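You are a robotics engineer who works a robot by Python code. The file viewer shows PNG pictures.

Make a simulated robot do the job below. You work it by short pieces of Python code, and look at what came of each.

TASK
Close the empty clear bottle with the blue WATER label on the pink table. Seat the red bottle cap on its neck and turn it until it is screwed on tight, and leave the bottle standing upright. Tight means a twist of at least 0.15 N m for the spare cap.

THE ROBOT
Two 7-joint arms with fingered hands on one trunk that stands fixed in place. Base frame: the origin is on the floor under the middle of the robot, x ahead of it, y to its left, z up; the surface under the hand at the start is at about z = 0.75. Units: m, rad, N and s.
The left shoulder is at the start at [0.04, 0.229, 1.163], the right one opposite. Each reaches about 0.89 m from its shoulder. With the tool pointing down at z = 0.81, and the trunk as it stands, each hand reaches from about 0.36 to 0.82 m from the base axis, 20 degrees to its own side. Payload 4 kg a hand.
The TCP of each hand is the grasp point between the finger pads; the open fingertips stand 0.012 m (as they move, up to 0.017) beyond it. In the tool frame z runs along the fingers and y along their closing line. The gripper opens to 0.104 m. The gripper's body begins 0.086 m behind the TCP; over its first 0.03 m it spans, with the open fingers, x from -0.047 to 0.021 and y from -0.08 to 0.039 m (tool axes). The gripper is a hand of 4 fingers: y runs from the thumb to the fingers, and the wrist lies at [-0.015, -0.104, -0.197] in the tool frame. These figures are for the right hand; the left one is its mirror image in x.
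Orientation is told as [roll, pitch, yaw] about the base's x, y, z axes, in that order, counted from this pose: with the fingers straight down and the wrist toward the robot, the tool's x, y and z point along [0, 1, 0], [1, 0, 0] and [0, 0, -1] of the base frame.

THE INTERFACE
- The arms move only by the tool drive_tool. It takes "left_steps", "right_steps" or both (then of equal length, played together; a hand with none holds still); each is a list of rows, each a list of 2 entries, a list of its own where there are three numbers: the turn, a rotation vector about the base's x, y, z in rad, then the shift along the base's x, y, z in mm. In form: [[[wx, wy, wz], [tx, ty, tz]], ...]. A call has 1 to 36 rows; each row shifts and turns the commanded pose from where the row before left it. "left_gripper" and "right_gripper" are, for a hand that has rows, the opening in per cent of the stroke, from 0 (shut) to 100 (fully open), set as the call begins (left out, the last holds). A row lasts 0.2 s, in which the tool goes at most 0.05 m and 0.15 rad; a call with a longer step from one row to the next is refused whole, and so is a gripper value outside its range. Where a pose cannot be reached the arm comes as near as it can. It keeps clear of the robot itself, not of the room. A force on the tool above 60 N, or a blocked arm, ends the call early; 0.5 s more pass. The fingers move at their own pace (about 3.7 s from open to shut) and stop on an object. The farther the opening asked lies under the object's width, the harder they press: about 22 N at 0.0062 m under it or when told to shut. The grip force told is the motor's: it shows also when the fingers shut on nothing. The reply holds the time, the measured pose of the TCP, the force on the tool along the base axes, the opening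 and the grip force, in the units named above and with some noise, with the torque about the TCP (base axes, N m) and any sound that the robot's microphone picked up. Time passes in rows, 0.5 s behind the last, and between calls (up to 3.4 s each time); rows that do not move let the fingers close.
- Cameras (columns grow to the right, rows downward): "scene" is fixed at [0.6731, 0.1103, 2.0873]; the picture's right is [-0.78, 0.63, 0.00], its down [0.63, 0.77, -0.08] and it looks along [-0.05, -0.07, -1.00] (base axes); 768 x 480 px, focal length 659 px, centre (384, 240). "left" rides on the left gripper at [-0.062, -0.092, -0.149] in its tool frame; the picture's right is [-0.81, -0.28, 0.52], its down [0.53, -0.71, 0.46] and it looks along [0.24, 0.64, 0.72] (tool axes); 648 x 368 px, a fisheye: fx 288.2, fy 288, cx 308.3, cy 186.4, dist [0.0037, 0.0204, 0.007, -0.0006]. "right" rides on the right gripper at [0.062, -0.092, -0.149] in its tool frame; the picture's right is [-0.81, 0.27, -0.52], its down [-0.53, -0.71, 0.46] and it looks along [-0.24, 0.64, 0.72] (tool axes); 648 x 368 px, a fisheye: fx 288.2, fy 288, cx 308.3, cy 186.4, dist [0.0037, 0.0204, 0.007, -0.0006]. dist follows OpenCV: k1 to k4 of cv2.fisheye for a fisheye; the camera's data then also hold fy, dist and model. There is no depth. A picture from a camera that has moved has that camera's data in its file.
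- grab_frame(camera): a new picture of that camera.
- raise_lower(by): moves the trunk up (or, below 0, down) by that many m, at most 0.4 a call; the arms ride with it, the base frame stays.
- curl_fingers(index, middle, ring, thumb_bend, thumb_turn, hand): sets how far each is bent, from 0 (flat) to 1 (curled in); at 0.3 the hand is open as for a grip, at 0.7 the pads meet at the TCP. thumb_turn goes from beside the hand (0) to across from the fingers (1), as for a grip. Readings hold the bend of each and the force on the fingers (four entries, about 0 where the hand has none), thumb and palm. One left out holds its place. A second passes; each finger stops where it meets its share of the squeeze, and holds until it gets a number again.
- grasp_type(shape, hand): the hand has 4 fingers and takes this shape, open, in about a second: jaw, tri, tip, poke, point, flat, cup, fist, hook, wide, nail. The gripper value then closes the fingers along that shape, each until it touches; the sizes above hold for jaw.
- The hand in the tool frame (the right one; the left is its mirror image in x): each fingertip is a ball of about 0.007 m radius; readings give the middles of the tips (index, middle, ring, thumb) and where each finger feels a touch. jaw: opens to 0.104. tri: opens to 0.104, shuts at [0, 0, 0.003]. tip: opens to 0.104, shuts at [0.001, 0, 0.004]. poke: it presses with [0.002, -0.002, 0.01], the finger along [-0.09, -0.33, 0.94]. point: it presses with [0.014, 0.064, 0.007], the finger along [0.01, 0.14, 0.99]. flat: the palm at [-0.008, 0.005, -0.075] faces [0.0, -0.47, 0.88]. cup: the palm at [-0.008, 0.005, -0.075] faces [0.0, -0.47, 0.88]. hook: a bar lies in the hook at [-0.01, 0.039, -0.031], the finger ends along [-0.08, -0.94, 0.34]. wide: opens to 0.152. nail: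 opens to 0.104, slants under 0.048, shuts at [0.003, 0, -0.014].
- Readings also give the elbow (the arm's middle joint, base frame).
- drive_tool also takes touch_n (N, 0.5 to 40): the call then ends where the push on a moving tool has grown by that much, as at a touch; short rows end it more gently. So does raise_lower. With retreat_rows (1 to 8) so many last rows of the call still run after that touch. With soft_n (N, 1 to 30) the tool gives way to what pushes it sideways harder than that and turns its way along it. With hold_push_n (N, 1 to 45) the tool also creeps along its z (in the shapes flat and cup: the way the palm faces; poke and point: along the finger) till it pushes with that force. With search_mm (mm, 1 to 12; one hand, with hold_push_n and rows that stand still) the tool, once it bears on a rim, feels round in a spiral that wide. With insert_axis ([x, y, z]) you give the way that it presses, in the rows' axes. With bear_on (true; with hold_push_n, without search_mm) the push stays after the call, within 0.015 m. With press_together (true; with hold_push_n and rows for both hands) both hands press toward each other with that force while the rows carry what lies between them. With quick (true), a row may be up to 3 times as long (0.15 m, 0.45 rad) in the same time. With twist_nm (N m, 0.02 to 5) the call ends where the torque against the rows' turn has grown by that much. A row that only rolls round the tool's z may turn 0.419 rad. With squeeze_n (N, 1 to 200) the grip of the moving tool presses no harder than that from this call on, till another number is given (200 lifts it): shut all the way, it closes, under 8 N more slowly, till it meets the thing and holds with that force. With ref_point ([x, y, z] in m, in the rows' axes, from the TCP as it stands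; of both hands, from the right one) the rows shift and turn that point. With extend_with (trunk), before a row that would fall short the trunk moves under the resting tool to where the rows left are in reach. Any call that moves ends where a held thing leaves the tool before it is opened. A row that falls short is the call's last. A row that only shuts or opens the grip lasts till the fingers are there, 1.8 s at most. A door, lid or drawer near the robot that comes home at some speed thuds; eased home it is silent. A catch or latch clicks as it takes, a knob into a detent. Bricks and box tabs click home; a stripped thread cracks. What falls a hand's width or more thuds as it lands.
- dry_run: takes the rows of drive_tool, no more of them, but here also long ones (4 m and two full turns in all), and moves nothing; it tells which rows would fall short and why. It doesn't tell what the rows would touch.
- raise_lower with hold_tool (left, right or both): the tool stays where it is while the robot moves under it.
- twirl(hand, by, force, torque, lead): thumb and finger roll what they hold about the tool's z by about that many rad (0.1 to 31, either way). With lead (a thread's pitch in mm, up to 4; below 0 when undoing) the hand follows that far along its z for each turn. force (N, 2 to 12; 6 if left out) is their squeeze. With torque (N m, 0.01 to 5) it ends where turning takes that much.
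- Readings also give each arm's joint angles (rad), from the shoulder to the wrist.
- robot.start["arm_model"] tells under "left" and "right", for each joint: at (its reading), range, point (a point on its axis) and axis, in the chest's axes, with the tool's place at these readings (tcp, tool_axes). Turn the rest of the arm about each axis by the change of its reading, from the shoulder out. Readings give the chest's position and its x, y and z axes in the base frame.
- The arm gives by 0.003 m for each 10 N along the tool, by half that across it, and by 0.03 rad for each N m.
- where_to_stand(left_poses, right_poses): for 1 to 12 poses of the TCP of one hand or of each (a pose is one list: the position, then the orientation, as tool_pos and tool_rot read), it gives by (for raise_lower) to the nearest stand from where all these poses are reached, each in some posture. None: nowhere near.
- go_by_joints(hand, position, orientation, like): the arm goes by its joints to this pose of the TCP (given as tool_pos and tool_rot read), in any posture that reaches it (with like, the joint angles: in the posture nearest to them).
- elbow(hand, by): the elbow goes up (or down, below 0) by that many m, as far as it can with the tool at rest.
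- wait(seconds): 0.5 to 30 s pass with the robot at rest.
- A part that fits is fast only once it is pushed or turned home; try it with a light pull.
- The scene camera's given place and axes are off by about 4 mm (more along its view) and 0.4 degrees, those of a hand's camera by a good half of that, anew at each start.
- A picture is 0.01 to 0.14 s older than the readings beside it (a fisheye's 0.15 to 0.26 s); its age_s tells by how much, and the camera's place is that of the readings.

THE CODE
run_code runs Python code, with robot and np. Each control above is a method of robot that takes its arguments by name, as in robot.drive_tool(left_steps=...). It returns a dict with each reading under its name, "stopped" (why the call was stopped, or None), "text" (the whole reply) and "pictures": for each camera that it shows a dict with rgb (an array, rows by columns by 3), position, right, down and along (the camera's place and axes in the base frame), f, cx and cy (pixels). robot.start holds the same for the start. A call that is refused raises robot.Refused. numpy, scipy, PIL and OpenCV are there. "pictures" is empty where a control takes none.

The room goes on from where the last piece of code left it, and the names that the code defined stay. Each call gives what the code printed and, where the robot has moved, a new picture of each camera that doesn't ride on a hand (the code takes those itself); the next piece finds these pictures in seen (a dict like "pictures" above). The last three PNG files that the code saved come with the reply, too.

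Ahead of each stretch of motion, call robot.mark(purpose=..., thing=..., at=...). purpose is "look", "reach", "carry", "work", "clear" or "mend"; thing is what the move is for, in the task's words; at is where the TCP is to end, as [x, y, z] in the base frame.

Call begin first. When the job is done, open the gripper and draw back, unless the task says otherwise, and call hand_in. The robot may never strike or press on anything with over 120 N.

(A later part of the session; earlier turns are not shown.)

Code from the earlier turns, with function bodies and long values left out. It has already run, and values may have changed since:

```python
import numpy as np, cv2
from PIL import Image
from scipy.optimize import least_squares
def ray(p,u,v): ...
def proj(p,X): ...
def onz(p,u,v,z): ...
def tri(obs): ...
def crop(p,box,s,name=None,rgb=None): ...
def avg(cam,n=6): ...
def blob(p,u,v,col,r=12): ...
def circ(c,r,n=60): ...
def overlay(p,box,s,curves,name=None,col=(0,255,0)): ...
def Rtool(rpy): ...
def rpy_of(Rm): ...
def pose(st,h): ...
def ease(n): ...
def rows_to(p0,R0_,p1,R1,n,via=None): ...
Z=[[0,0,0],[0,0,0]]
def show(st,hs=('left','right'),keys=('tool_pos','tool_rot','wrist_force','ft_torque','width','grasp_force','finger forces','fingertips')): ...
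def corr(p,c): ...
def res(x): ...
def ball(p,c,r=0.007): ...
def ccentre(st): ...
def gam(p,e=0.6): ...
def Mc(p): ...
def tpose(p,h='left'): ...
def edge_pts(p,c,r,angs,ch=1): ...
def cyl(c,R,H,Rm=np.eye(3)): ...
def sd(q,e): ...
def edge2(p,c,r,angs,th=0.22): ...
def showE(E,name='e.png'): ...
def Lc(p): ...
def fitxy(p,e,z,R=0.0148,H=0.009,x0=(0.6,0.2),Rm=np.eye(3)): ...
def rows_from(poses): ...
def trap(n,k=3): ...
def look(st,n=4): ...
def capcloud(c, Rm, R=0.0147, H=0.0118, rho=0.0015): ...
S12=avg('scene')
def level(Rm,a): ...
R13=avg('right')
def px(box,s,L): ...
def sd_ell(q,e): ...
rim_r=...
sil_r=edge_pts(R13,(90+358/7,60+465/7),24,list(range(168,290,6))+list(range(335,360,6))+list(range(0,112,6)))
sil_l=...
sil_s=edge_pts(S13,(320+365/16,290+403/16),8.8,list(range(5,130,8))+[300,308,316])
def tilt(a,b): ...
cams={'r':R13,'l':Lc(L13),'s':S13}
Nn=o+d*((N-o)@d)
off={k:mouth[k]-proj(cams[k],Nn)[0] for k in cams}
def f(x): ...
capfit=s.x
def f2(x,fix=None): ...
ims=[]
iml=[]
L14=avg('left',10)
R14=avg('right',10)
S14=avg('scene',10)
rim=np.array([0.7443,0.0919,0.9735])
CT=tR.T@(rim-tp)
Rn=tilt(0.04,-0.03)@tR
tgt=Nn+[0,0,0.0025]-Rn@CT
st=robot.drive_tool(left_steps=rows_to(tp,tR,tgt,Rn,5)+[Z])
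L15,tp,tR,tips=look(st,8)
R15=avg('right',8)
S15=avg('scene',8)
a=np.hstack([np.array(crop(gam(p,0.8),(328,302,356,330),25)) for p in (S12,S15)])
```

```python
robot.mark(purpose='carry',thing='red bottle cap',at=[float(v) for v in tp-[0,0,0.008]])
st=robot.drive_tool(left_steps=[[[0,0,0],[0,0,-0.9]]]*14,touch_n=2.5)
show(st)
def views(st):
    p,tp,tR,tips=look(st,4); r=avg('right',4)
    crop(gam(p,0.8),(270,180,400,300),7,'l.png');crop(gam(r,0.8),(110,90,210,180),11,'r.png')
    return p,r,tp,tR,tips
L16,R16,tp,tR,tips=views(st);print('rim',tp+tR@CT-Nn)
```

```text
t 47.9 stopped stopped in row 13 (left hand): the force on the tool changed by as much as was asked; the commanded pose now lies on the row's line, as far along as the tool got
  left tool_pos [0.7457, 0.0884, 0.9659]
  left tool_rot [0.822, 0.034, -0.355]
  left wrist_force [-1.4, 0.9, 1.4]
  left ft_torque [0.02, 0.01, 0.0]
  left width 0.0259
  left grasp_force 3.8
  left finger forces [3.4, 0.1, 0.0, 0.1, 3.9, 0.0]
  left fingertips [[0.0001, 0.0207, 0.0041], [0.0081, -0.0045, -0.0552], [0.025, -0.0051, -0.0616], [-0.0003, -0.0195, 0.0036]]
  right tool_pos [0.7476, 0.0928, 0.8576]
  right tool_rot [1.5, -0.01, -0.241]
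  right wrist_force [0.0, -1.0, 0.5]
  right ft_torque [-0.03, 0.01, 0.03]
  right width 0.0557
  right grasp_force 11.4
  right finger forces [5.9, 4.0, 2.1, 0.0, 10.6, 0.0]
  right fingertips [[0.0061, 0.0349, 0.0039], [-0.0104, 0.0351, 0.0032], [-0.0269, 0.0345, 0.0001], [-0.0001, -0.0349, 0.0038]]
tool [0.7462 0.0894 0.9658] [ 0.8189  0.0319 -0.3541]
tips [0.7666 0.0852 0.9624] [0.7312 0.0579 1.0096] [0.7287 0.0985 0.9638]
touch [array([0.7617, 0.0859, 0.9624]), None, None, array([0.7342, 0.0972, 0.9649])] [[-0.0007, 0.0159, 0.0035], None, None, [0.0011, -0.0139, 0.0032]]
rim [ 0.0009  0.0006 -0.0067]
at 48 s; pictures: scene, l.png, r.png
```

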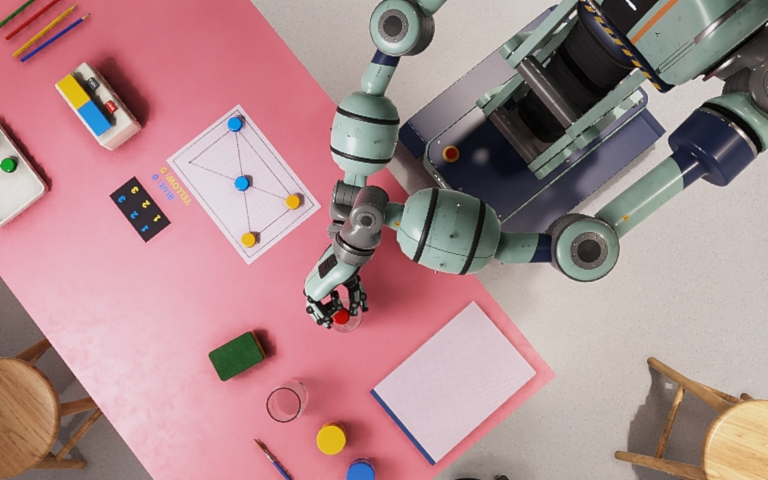

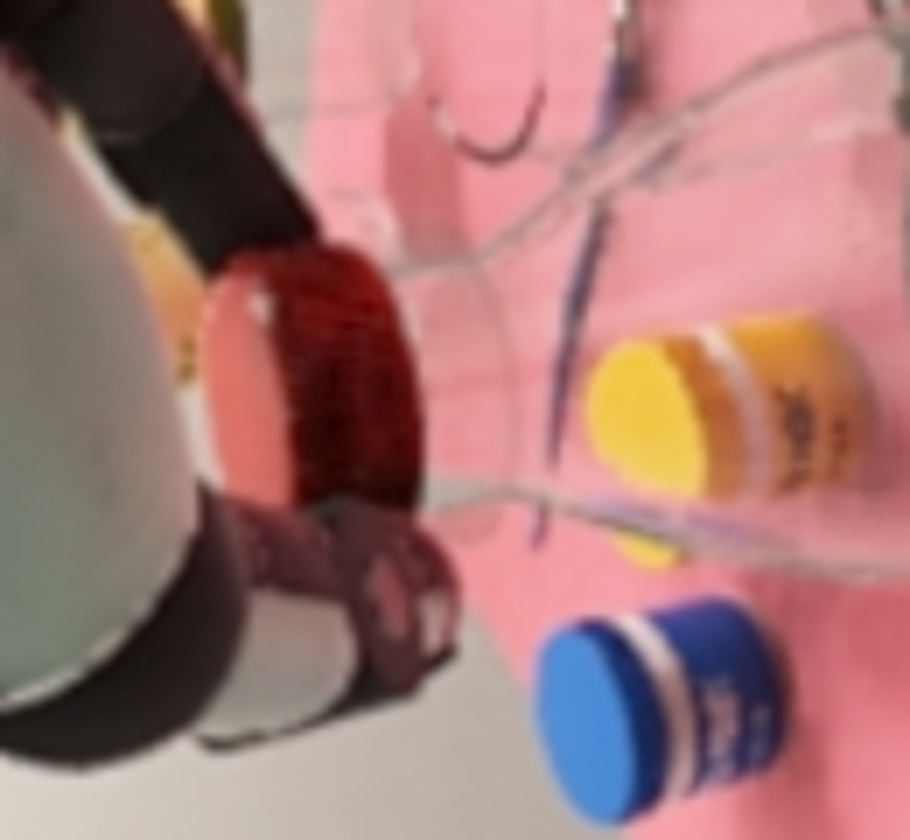

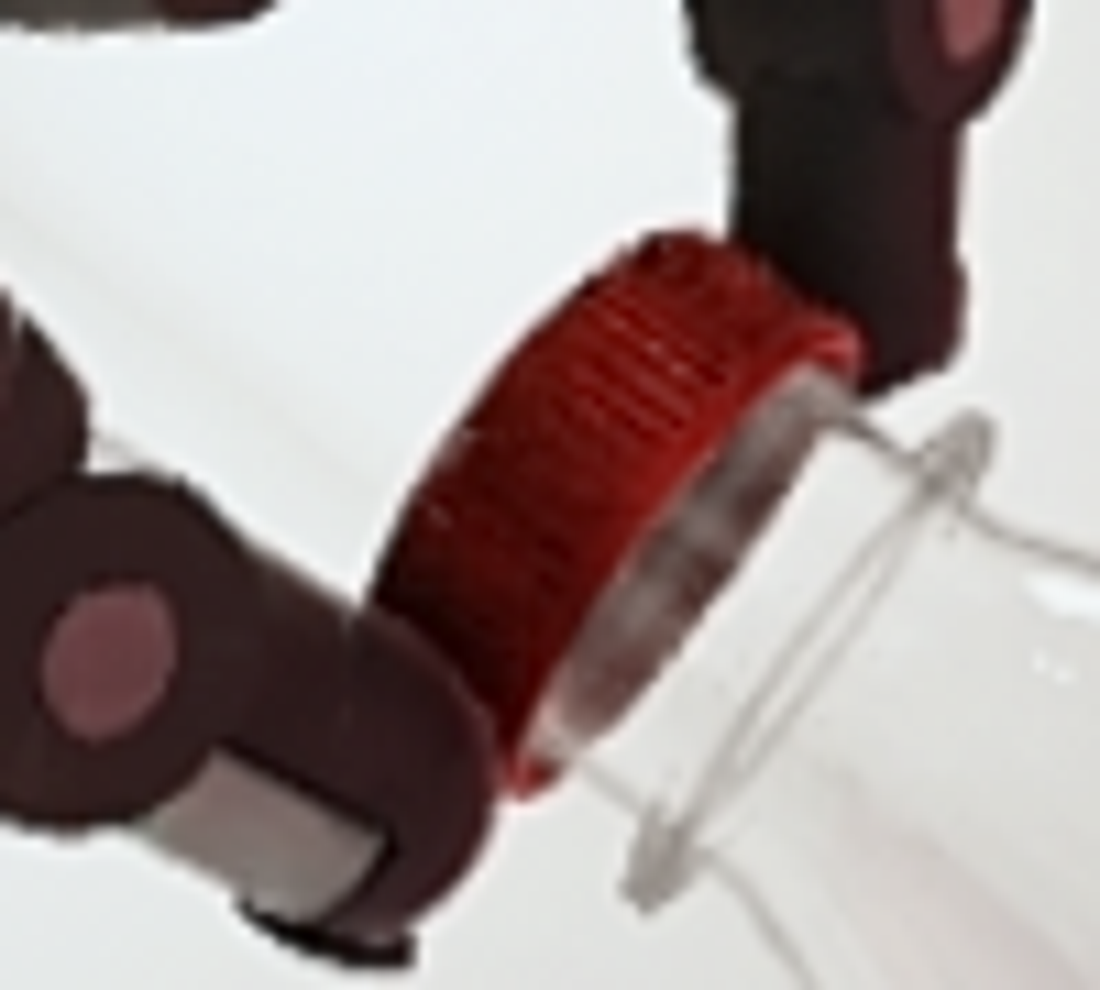

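```python
AX=np.array([0.7483,0.0915])
def turn_rows(ang,n,dz=0.0,k=3):
    d=np.diff(trap(n,k)); return [[[0,0,float(ang*v)],[0,0,float(dz*v)]] for v in d]
ref=[float(AX[0]-tp[0]),float(AX[1]-tp[1]),0.0];print(ref)
lr=turn_rows(-1.7,14,-0.8)
print(robot.dry_run(left_steps=lr)['text'])
robot.mark(purpose='work',thing='red bottle cap',at=[float(AX[0]),float(AX[1]),0.965])
try:
    st=robot.drive_tool(left_steps=lr,ref_point=ref,hold_push_n=2.5,insert_axis=[0,0,-1],squeeze_n=7,twist_nm=0.18)
    print(st['text'])
    L17,R17,tp,tR,tips=views(st);print('rim',tp+tR@CT-Nn)
except robot.Refused as e: print('refused',e)
```

```text
[0.0021233640835953693, 0.002057975188874517, 0.0]
every row is in reach
left fingertips at the last pose, as now bent (base frame): [[0.739, 0.069, 0.961], [0.716, 0.107, 1.008], [0.722, 0.105, 1.025], [0.757, 0.106, 0.963]]
time_s: 51.0
left_tool_pos: [0.7445, 0.0929, 0.9633]
left_tool_rot: [0.823, 0.026, -2.055]
left_wrist_force: [0.6, 0.7, 2.7]
left_ft_torque: [-0.05, -0.02, 0.07]
left_width: 0.0255
left_grasp_force: 7.1
left_shape: tip
left_bend: [0.59, 1.0, 1.0, 0.61, 1.0]
left_finger forces: [6.4, 0.0, 0.0, 0.0, 6.9, 0.0]
left_fingertips: [[0.0001, 0.0207, 0.0041], [0.0083, -0.002, -0.0595], [0.0249, -0.0044, -0.0647], [0.0005, -0.0188, 0.0028]]
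left_touch: [[-0.0002, 0.0155, 0.0041], -, -, [0.0011, -0.0137, 0.0027]]
left_joint angles: [1.318, 0.422, -1.122, 0.909, 1.972, -1.07, -2.117]
left_elbow: [0.3572, 0.3433, 1.0956]
right_tool_pos: [0.7477, 0.0926, 0.8577]
right_tool_rot: [1.5, -0.012, -0.243]
right_wrist_force: [0.5, -0.3, 0.0]
right_ft_torque: [-0.01, -0.03, -0.03]
right_width: 0.0557
right_grasp_force: 12.0
right_shape: jaw
right_bend: [0.48, 0.48, 0.48, 0.49, 1.0]
right_finger forces: [5.3, 3.4, 2.1, 0.1, 10.8, 0.0]
right_fingertips: [[0.0061, 0.0349, 0.0039], [-0.0113, 0.0367, 0.0041], [-0.0269, 0.0345, 0.0001], [-0.0001, -0.0349, 0.0038]]
right_touch: [[0.0061, 0.0311, 0.0008], [-0.0111, 0.0309, 0.002], [-0.027, 0.03, 0.0024], [0.0008, -0.0312, 0.0001]]
right_joint angles: [1.073, 0.084, -1.588, 0.684, -1.899, -0.377, -1.593]
right_elbow: [0.3418, -0.2284, 1.0011]
left joints allow a turn about the tool's z of: [1.396, -1.222]
trunk travel left (down, up): [-0.369, 0.138]
chest position: [0.015, -0.0009, 1.163]
chest axes: [[0.9999, 0.0, -0.0136], [0.0, 1.0, 0.0002], [0.0136, -0.0002, 0.9999]]
tool [0.7454 0.0931 0.9644] [ 0.824   0.0222 -2.0541]
tips [0.7386 0.0734 0.9612] [0.7122 0.1116 1.0109] [0.7563 0.1086 0.9632]
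touch [array([0.7408, 0.0781, 0.9611]), None, None, array([0.7542, 0.1039, 0.9636])] [[-0.0002, 0.0155, 0.0041], None, None, [0.0011, -0.0137, 0.0027]]
rim [-0.0008 -0.0015 -0.0081]
at 51 s; pictures: scene, l.png, r.png
```

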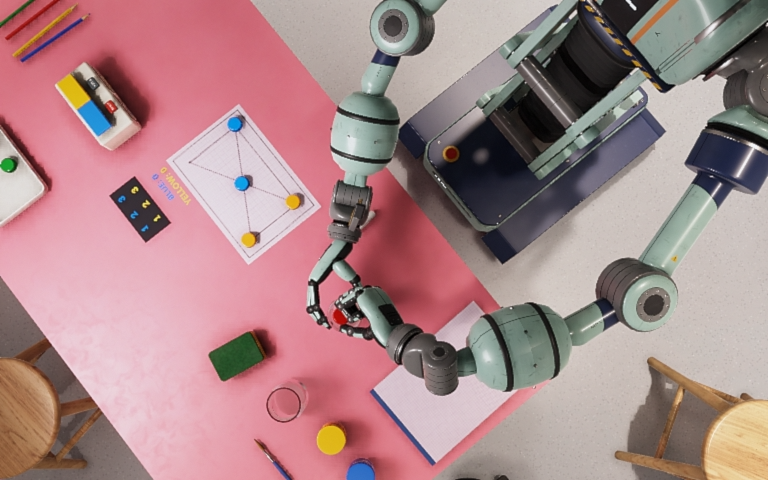

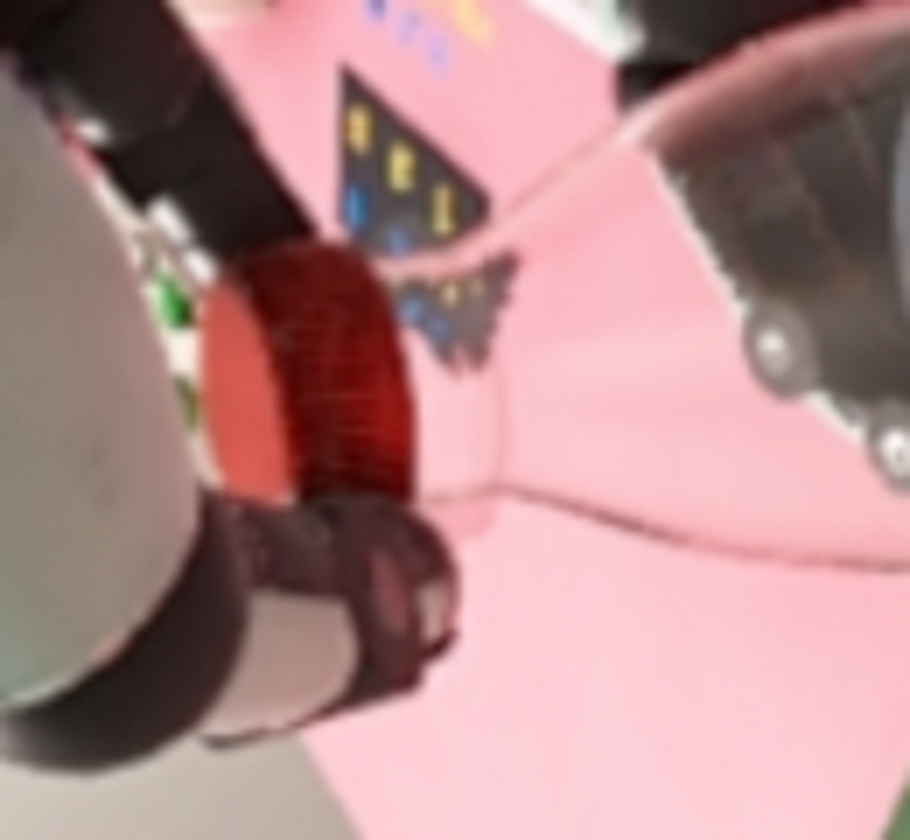

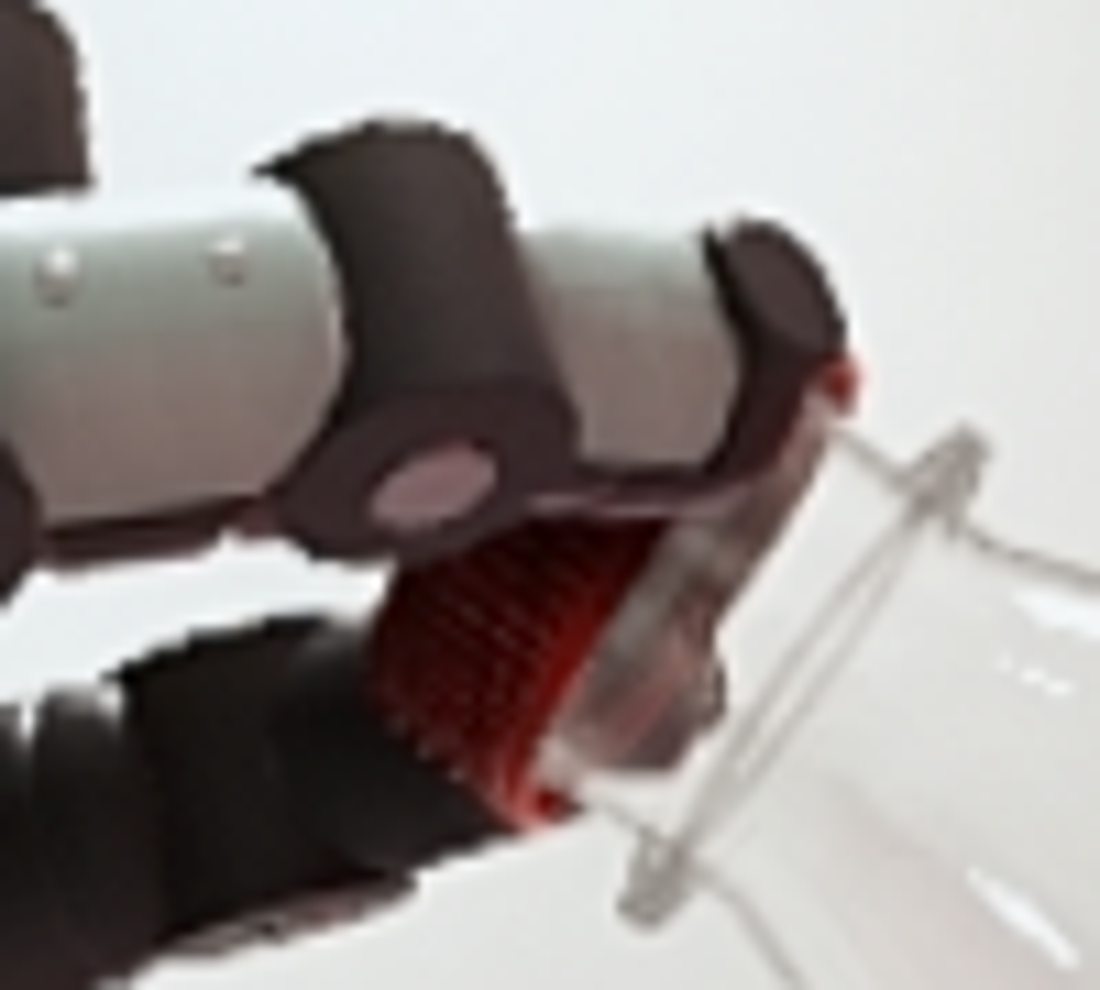

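```python
REFT=tpose(L16)[1].T@np.array(ref)
def refnow(st):
    r=pose(st,'left')[1]@REFT; return [float(r[0]),float(r[1]),0.0]
print(robot.dry_run(left_steps=turn_rows(2.0,16))['text'])
robot.mark(purpose='work',thing='red bottle cap',at=[float(AX[0]),float(AX[1]),0.964])
st=robot.drive_tool(left_steps=[Z]+turn_rows(2.0,16),ref_point=refnow(st),left_gripper=37)
show(st,('left',))
L18,R18,tp,tR,tips=views(st)
```

```text
every row is in reach
left fingertips at the last pose, as now bent (base frame): [[0.767, 0.095, 0.96], [0.744, 0.056, 1.009], [0.742, 0.063, 1.026], [0.727, 0.097, 0.962]]
t 55.9 stopped None
  left tool_pos [0.7458, 0.0873, 0.9627]
  left tool_rot [0.82, 0.039, -0.046]
  left wrist_force [-0.9, -0.1, 0.3]
  left ft_torque [-0.01, 0.0, -0.04]
  left width 0.0388
  left grasp_force 0.1
  left finger forces [0.0, 0.0, 0.1, 0.0, 0.0, 0.1]
  left fingertips [[-0.0001, 0.0272, 0.0041], [0.0086, -0.0042, -0.0468], [0.0251, -0.0072, -0.0552], [0.0005, -0.0272, 0.0026]]
tool [0.7463 0.089  0.9642] [ 0.8191  0.0367 -0.0449]
tips [0.7734 0.0907 0.9603] [0.7422 0.0608 1.0026] [0.7192 0.0925 0.9638]
touch [] None
at 56 s; pictures: scene, l.png, r.png
```

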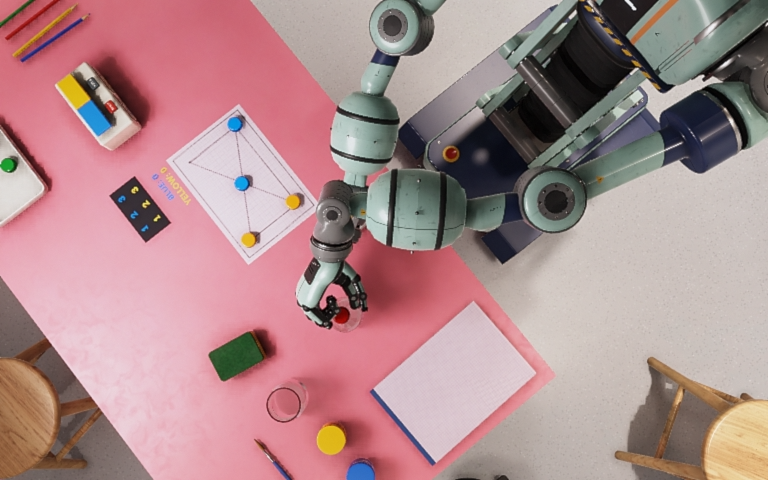

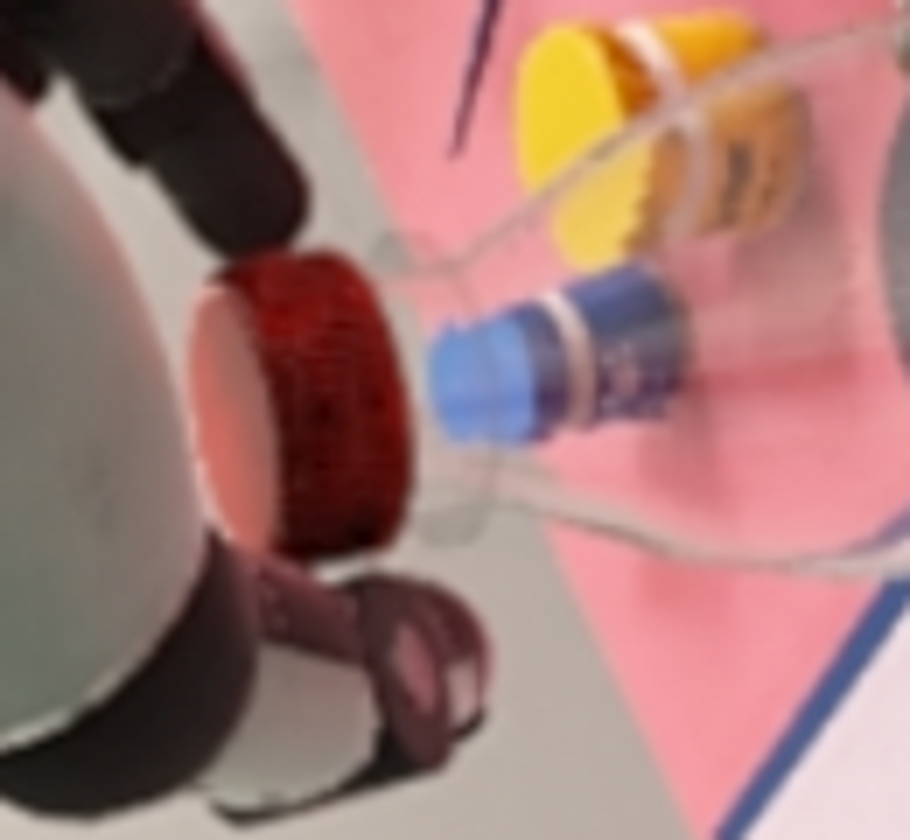

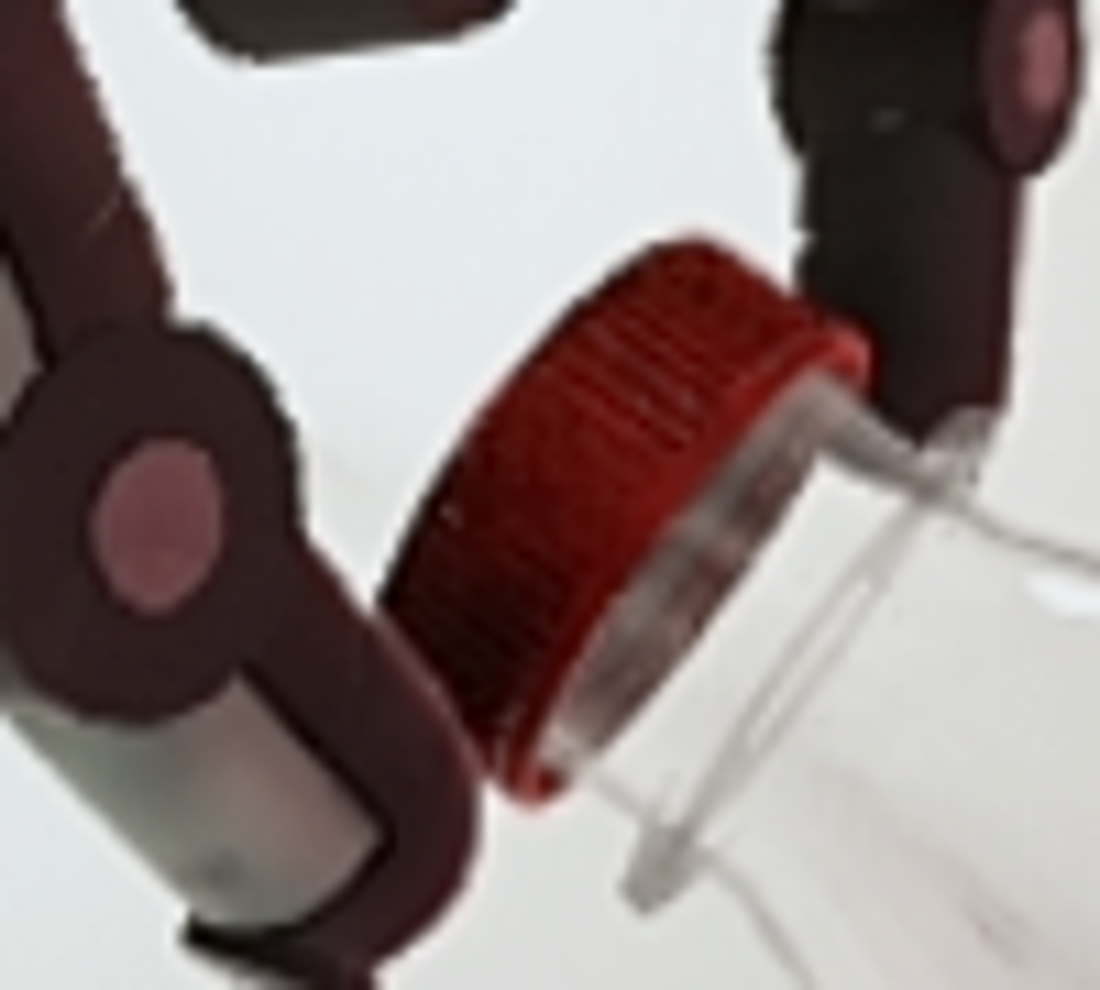

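```python
def brief(st): 
    print('t',st['time_s'],st['stopped'],[l for l in st['text'].split('\n') if 'heard' in l]);
    for h in ('left','right'): print('  ',h,st[h+'_tool_pos'],st[h+'_tool_rot'],'F',st[h+'_wrist_force'],'T',st[h+'_ft_torque'],'ff',st[h+'_finger forces'],st[h+'_width'])
    print('   tips',st['left_fingertips'][0],st['left_fingertips'][3])
robot.mark(purpose='work',thing='red bottle cap',at=[float(AX[0]),float(AX[1]),0.963])
st=robot.drive_tool(left_steps=[[[0,0,0],[0,0,0.6]],Z,Z,Z],left_gripper=0,squeeze_n=10);brief(st)
st=robot.drive_tool(left_steps=turn_rows(-2.0,17,-0.9),ref_point=refnow(st),hold_push_n=2,insert_axis=[0,0,-1],twist_nm=0.18);brief(st)
L19,R19,tp,tR,tips=views(st)
```

```text
t 58.0 None []
   left [0.7462, 0.0877, 0.963] [0.822, 0.037, -0.047] F [0.5, 0.4, 0.7] T [-0.04, -0.05, -0.02] ff [9.6, 0.0, 0.1, 0.0, 8.9, 0.1] 0.0243
   right [0.7476, 0.0929, 0.8577] [1.502, -0.015, -0.239] F [-0.2, -0.2, 0.7] T [0.01, -0.09, -0.01] ff [5.2, 3.5, 2.1, 0.0, 11.2, 0.0] 0.0548
   tips [-0.0012, 0.0184, 0.0044] [-0.0001, -0.0199, 0.0033]
t 61.7 None []
   left [0.7454, 0.0924, 0.9615] [0.825, 0.027, -2.051] F [0.4, -0.7, 1.8] T [-0.06, 0.0, 0.01] ff [10.0, 0.1, 0.0, 0.0, 9.3, 0.0] 0.0244
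   right [0.7477, 0.0932, 0.8575] [1.5, -0.015, -0.241] F [-0.5, 1.2, -0.3] T [-0.05, -0.07, -0.02] ff [5.4, 3.3, 2.1, 0.1, 11.2, 0.1] 0.0548
   tips [-0.0005, 0.0194, 0.0042] [-0.0001, -0.0199, 0.0033]
tool [0.7469 0.0939 0.9614] [ 0.8217  0.0288 -2.0519]
tips [0.7404 0.0755 0.9576] [0.714  0.1116 1.008 ] [0.7583 0.1105 0.9597]
touch [array([0.7421, 0.0796, 0.9582]), None, None, array([0.7557, 0.1063, 0.9594])] [[-0.0005, 0.015, 0.0036], None, None, [-0.0004, -0.015, 0.0031]]
at 62 s; pictures: scene, l.png, r.png
```

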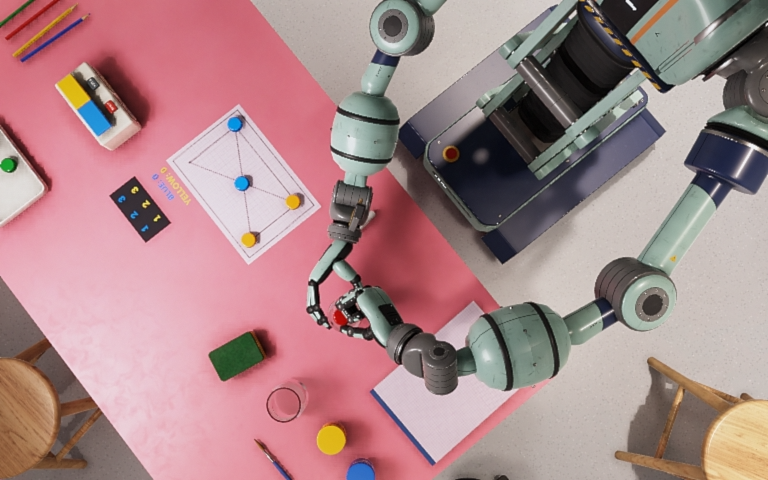

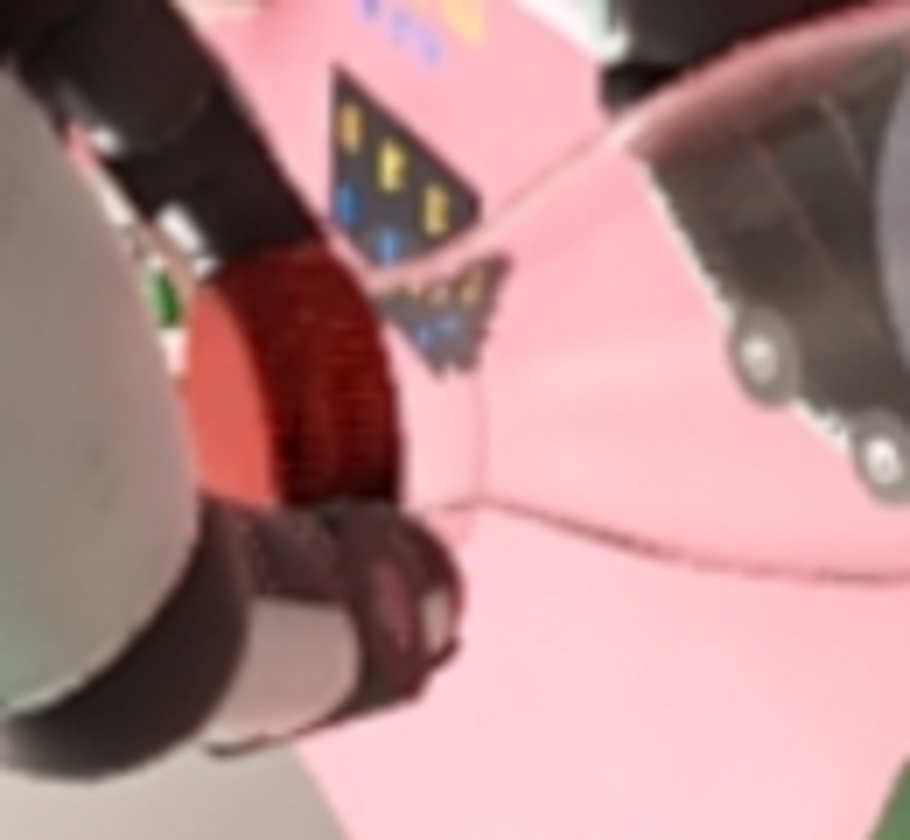

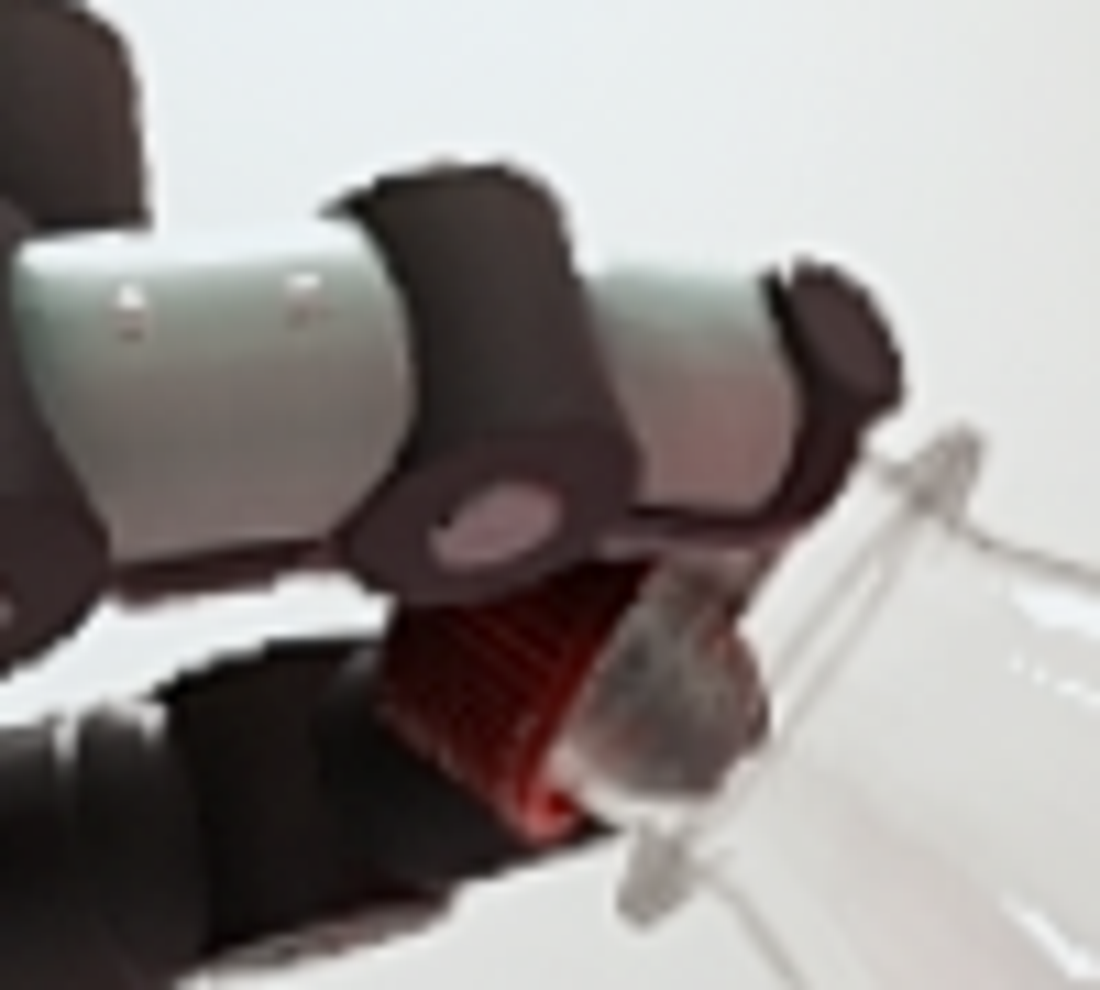

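```python
robot.mark(purpose='work',thing='red bottle cap',at=[float(AX[0]),float(AX[1]),0.963])
st=robot.drive_tool(left_steps=[Z]+turn_rows(2.0,16,2.5),ref_point=refnow(st),left_gripper=37);brief(st)
L20,R20,tp,tR,tips=views(st); crop(gam(R20,0.8),(110,90,210,180),11,'r0.png')
zc=(tips[0][2]+tips[3][2])/2; dz=float(np.clip((0.9615-zc)*1000,-2,2));print(zc,dz)
st=robot.drive_tool(left_steps=[[[0,0,0],[0,0,dz]],Z,Z,Z],left_gripper=0,squeeze_n=12);brief(st)
st=robot.drive_tool(left_steps=turn_rows(-2.0,19,-0.9),ref_point=refnow(st),twist_nm=0.18);brief(st)
L21,R21,tp,tR,tips=views(st)
```

```text
t 66.6 None []
   left [0.7463, 0.089, 0.9621] [0.822, 0.039, -0.043] F [0.0, 0.3, 0.2] T [0.05, -0.03, 0.0] ff [0.1, 0.0, 0.1, 0.0, 0.1, 0.1] 0.0383
   right [0.7477, 0.093, 0.8577] [1.499, -0.01, -0.242] F [0.4, -0.4, 0.9] T [0.01, 0.01, 0.02] ff [5.6, 3.1, 1.9, 0.1, 10.6, 0.0] 0.0543
   tips [0.0004, 0.0268, 0.0046] [0.0001, -0.0268, 0.0029]
tool [0.7448 0.0892 0.965 ] [ 0.8216  0.0367 -0.0424]
tips [0.7716 0.0917 0.9612] [0.7414 0.0611 1.0041] [0.7181 0.0925 0.9641]
touch [] None
0.9626070920747015 -1.107092074701499
t 67.9 None []
   left [0.7464, 0.0895, 0.9634] [0.821, 0.038, -0.043] F [1.2, 0.7, 1.0] T [-0.02, -0.06, 0.04] ff [11.2, 0.0, 0.0, 0.0, 9.9, 0.0] 0.0243
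   right [0.7475, 0.0926, 0.8579] [1.501, -0.011, -0.243] F [-2.0, -0.5, 0.4] T [-0.04, -0.07, -0.04] ff [5.1, 2.9, 2.1, 0.0, 11.3, 0.0] 0.0543
   tips [-0.0011, 0.0182, 0.004] [-0.0013, -0.0208, 0.0031]
t 72.1 None []
   left [0.7448, 0.0933, 0.9611] [0.819, 0.026, -2.054] F [1.7, -1.6, 0.4] T [-0.05, 0.02, 0.06] ff [12.2, 0.1, 0.0, 0.0, 11.4, 0.0] 0.0246
   right [0.7476, 0.0931, 0.8577] [1.5, -0.015, -0.242] F [-1.3, 1.4, 0.8] T [-0.1, -0.16, -0.03] ff [5.7, 3.2, 2.2, 0.1, 12.1, 0.0] 0.0543
   tips [-0.0005, 0.0187, 0.0041] [-0.0006, -0.0201, 0.0032]
tool [0.747  0.0935 0.9609] [ 0.8194  0.0264 -2.0542]
tips [0.7407 0.0758 0.9572] [0.7149 0.1115 1.0061] [0.7581 0.1105 0.9588]
touch [array([0.7414, 0.0794, 0.9583]), None, None, array([0.7554, 0.106 , 0.9603])] [[-0.0005, 0.0152, 0.0027], None, None, [0.0004, -0.0149, 0.0019]]
at 72 s; pictures: scene, r0.png, l.png, r.png
```

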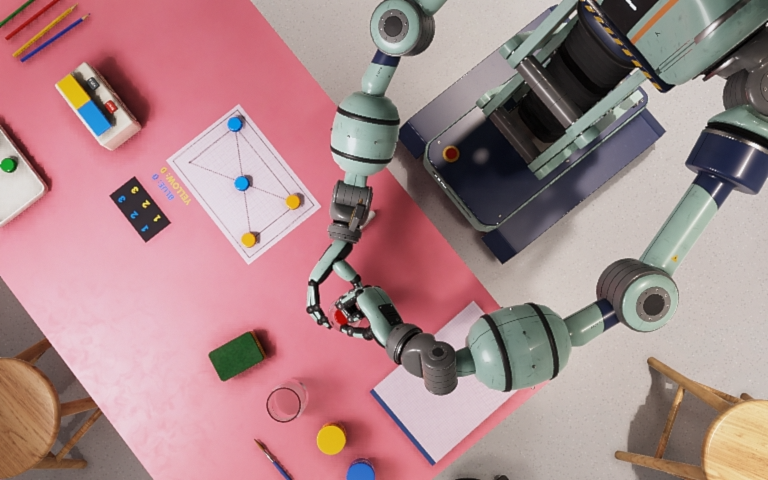

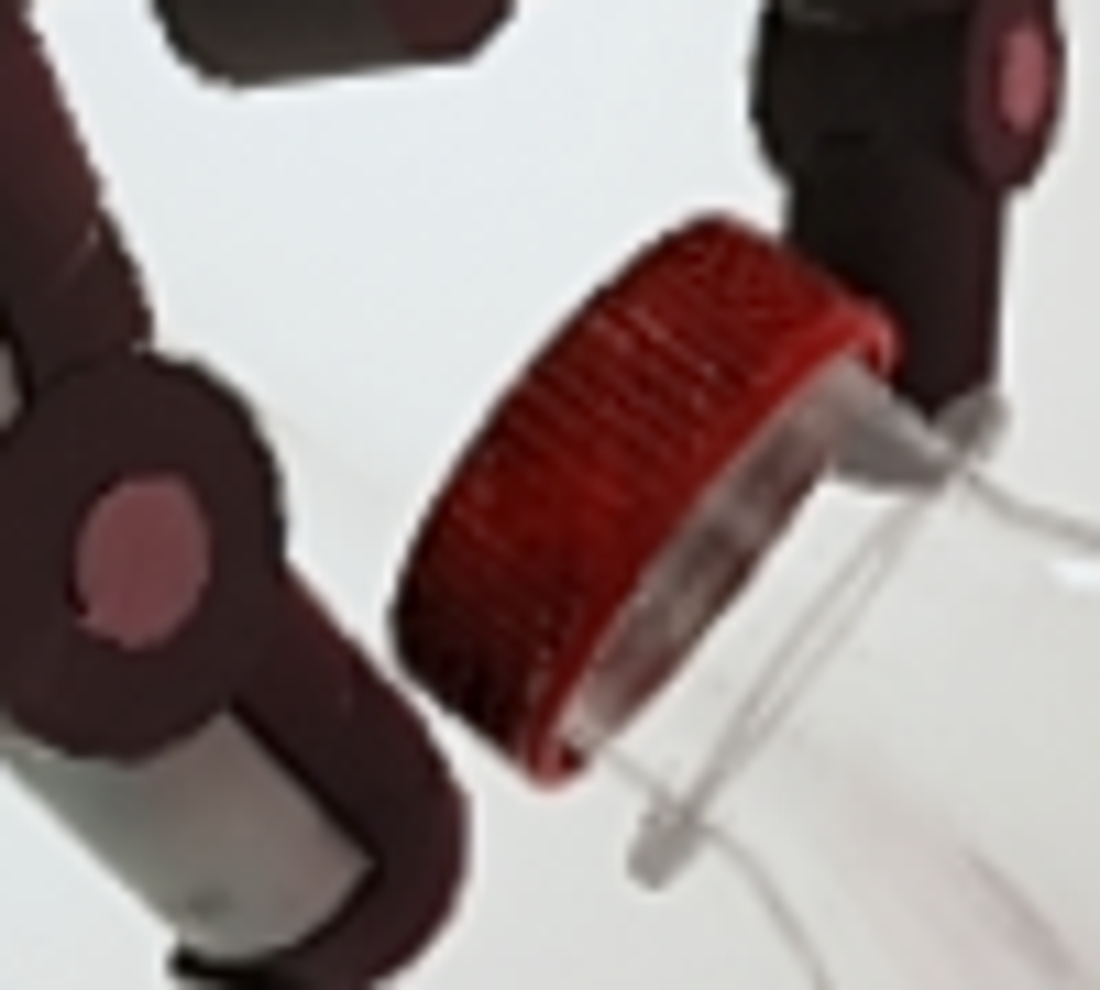

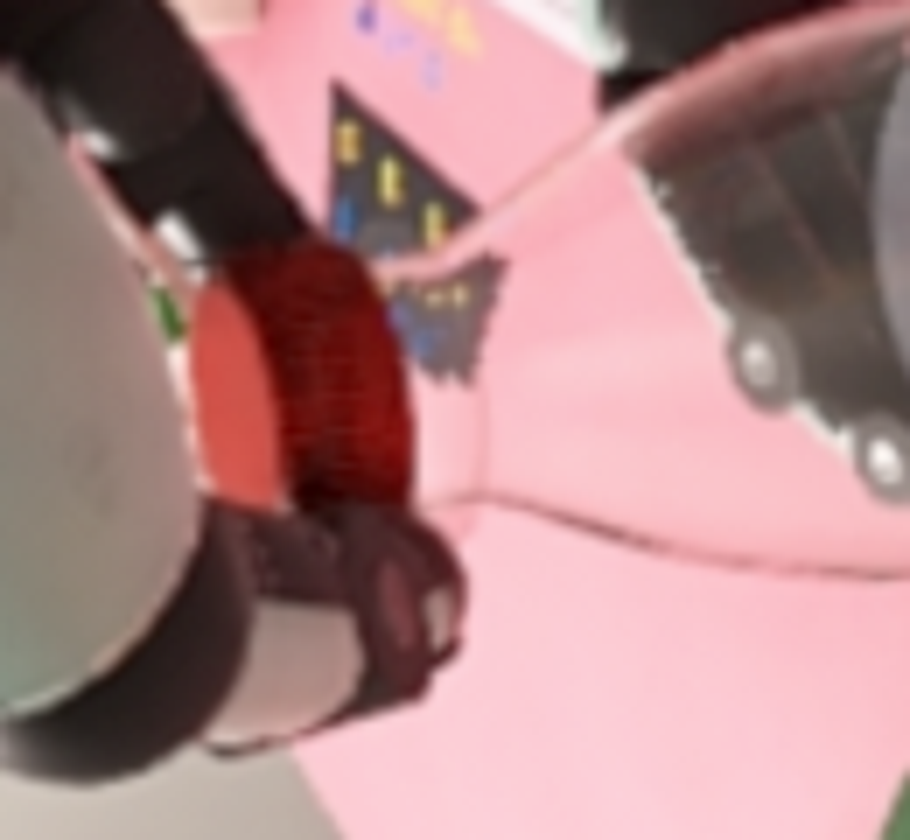

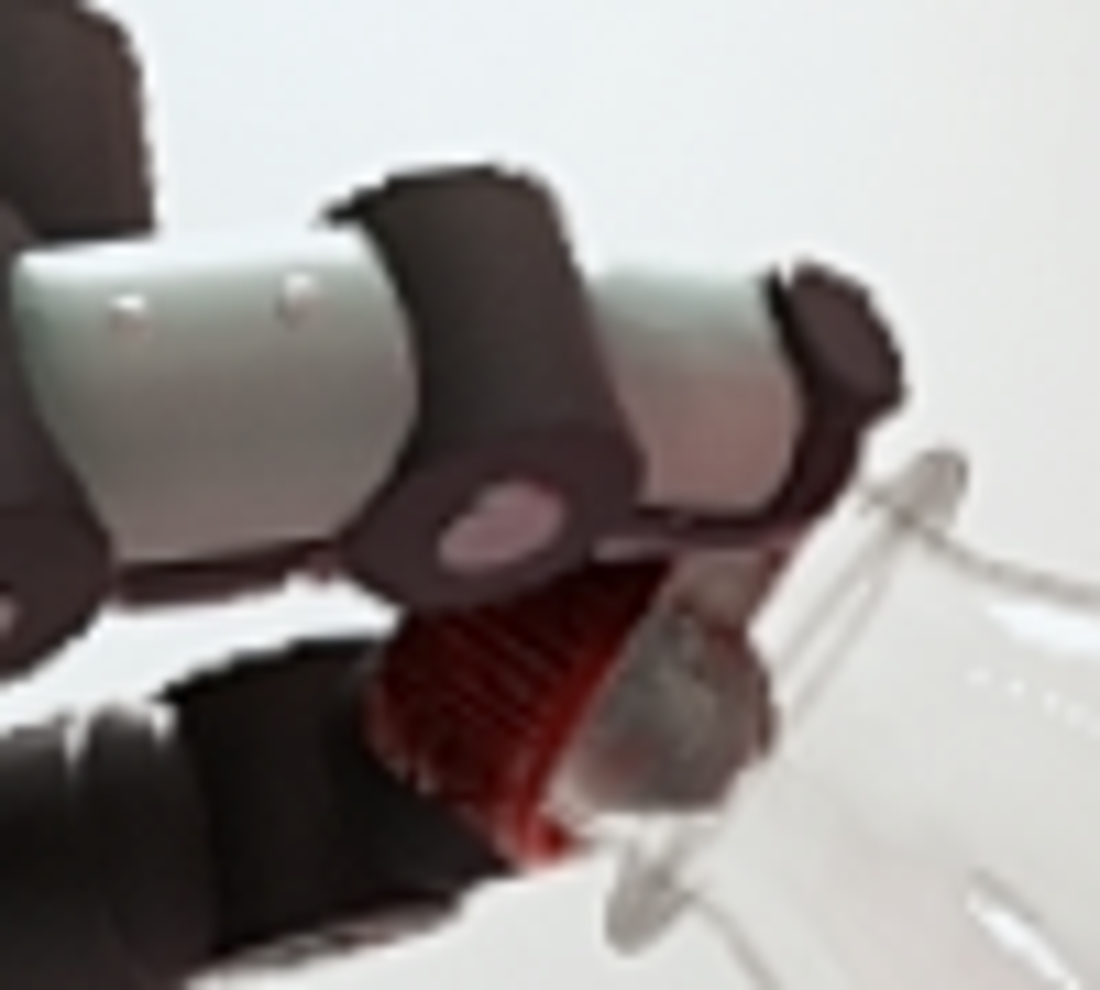

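```python
def turn_rows3(ang,n,sh=(0,0,0),k=3):
    d=np.diff(trap(n,k)); return [[[0,0,float(ang*v)],[float(c*v) for c in sh]] for v in d]
robot.mark(purpose='work',thing='red bottle cap',at=[float(AX[0]),float(AX[1]),0.962])
st=robot.drive_tool(left_steps=[Z]+turn_rows3(2.0,16,(0.8,0,0.5)),ref_point=refnow(st),left_gripper=37);brief(st)
L22,R22,tp,tR,tips=views(st); crop(gam(R22,0.8),(110,90,210,180),11,'r0.png')
st=robot.drive_tool(left_steps=[Z,Z,Z],left_gripper=0,squeeze_n=14);brief(st)
st=robot.drive_tool(left_steps=turn_rows3(-2.0,22,(0.2,-1.0,0.3)),ref_point=refnow(st),twist_nm=0.18);brief(st)
L23,R23,tp,tR,tips=views(st)
```

```text
t 76.9 None []
   left [0.7476, 0.0887, 0.9599] [0.821, 0.035, -0.043] F [-0.3, -0.2, 0.2] T [0.01, 0.0, -0.01] ff [0.0, 0.1, 0.0, 0.0, 0.1, 0.0] 0.0399
   right [0.7477, 0.0931, 0.8577] [1.501, -0.01, -0.24] F [0.2, 0.2, 0.2] T [0.0, 0.04, -0.02] ff [6.1, 2.6, 2.0, 0.0, 10.2, 0.1] 0.0545
   tips [0.0001, 0.0265, 0.0034] [0.0005, -0.0268, 0.0026]
tool [0.7486 0.0889 0.962 ] [ 0.8226  0.0323 -0.0418]
tips [0.7751 0.0903 0.9589] [0.7454 0.0593 1.0001] [0.7219 0.0922 0.9615]
touch [] None
t 78.8 None []
   left [0.7477, 0.0886, 0.9601] [0.821, 0.033, -0.043] F [-1.0, 1.0, 0.1] T [0.01, -0.01, 0.02] ff [12.0, 0.1, 0.0, 0.1, 12.0, 0.0] 0.0277
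   right [0.7477, 0.0927, 0.8576] [1.501, -0.01, -0.24] F [0.0, -1.8, 1.9] T [-0.05, 0.05, -0.03] ff [5.7, 2.8, 2.2, 0.0, 10.0, 0.0] 0.0545
   tips [-0.0012, 0.0185, 0.0033] [0.0002, -0.0201, 0.0021]
t 83.7 None []
   left [0.7485, 0.0917, 0.9601] [0.822, 0.025, -2.053] F [0.6, -1.6, 0.1] T [-0.05, 0.02, 0.0] ff [11.8, 0.0, 0.0, 0.0, 10.7, 0.1] 0.0264
   right [0.7479, 0.0932, 0.8575] [1.5, -0.014, -0.243] F [0.0, 1.2, 0.6] T [-0.07, -0.12, -0.05] ff [5.9, 2.4, 2.1, 0.0, 10.9, 0.1] 0.0545
   tips [-0.0011, 0.0185, 0.0039] [-0.0008, -0.0205, 0.0027]
tool [0.7478 0.0917 0.9616] [ 0.8226  0.0244 -2.0532]
tips [0.7411 0.0744 0.9577] [0.7152 0.1099 1.0072] [0.7586 0.1092 0.9597]
touch [array([0.7431, 0.0772, 0.9571]), None, None, array([0.7551, 0.1036, 0.9598])] [[-0.0013, 0.0151, 0.0047], None, None, [-0.001, -0.0139, 0.0022]]
at 84 s; pictures: scene, r0.png, l.png, r.png
```

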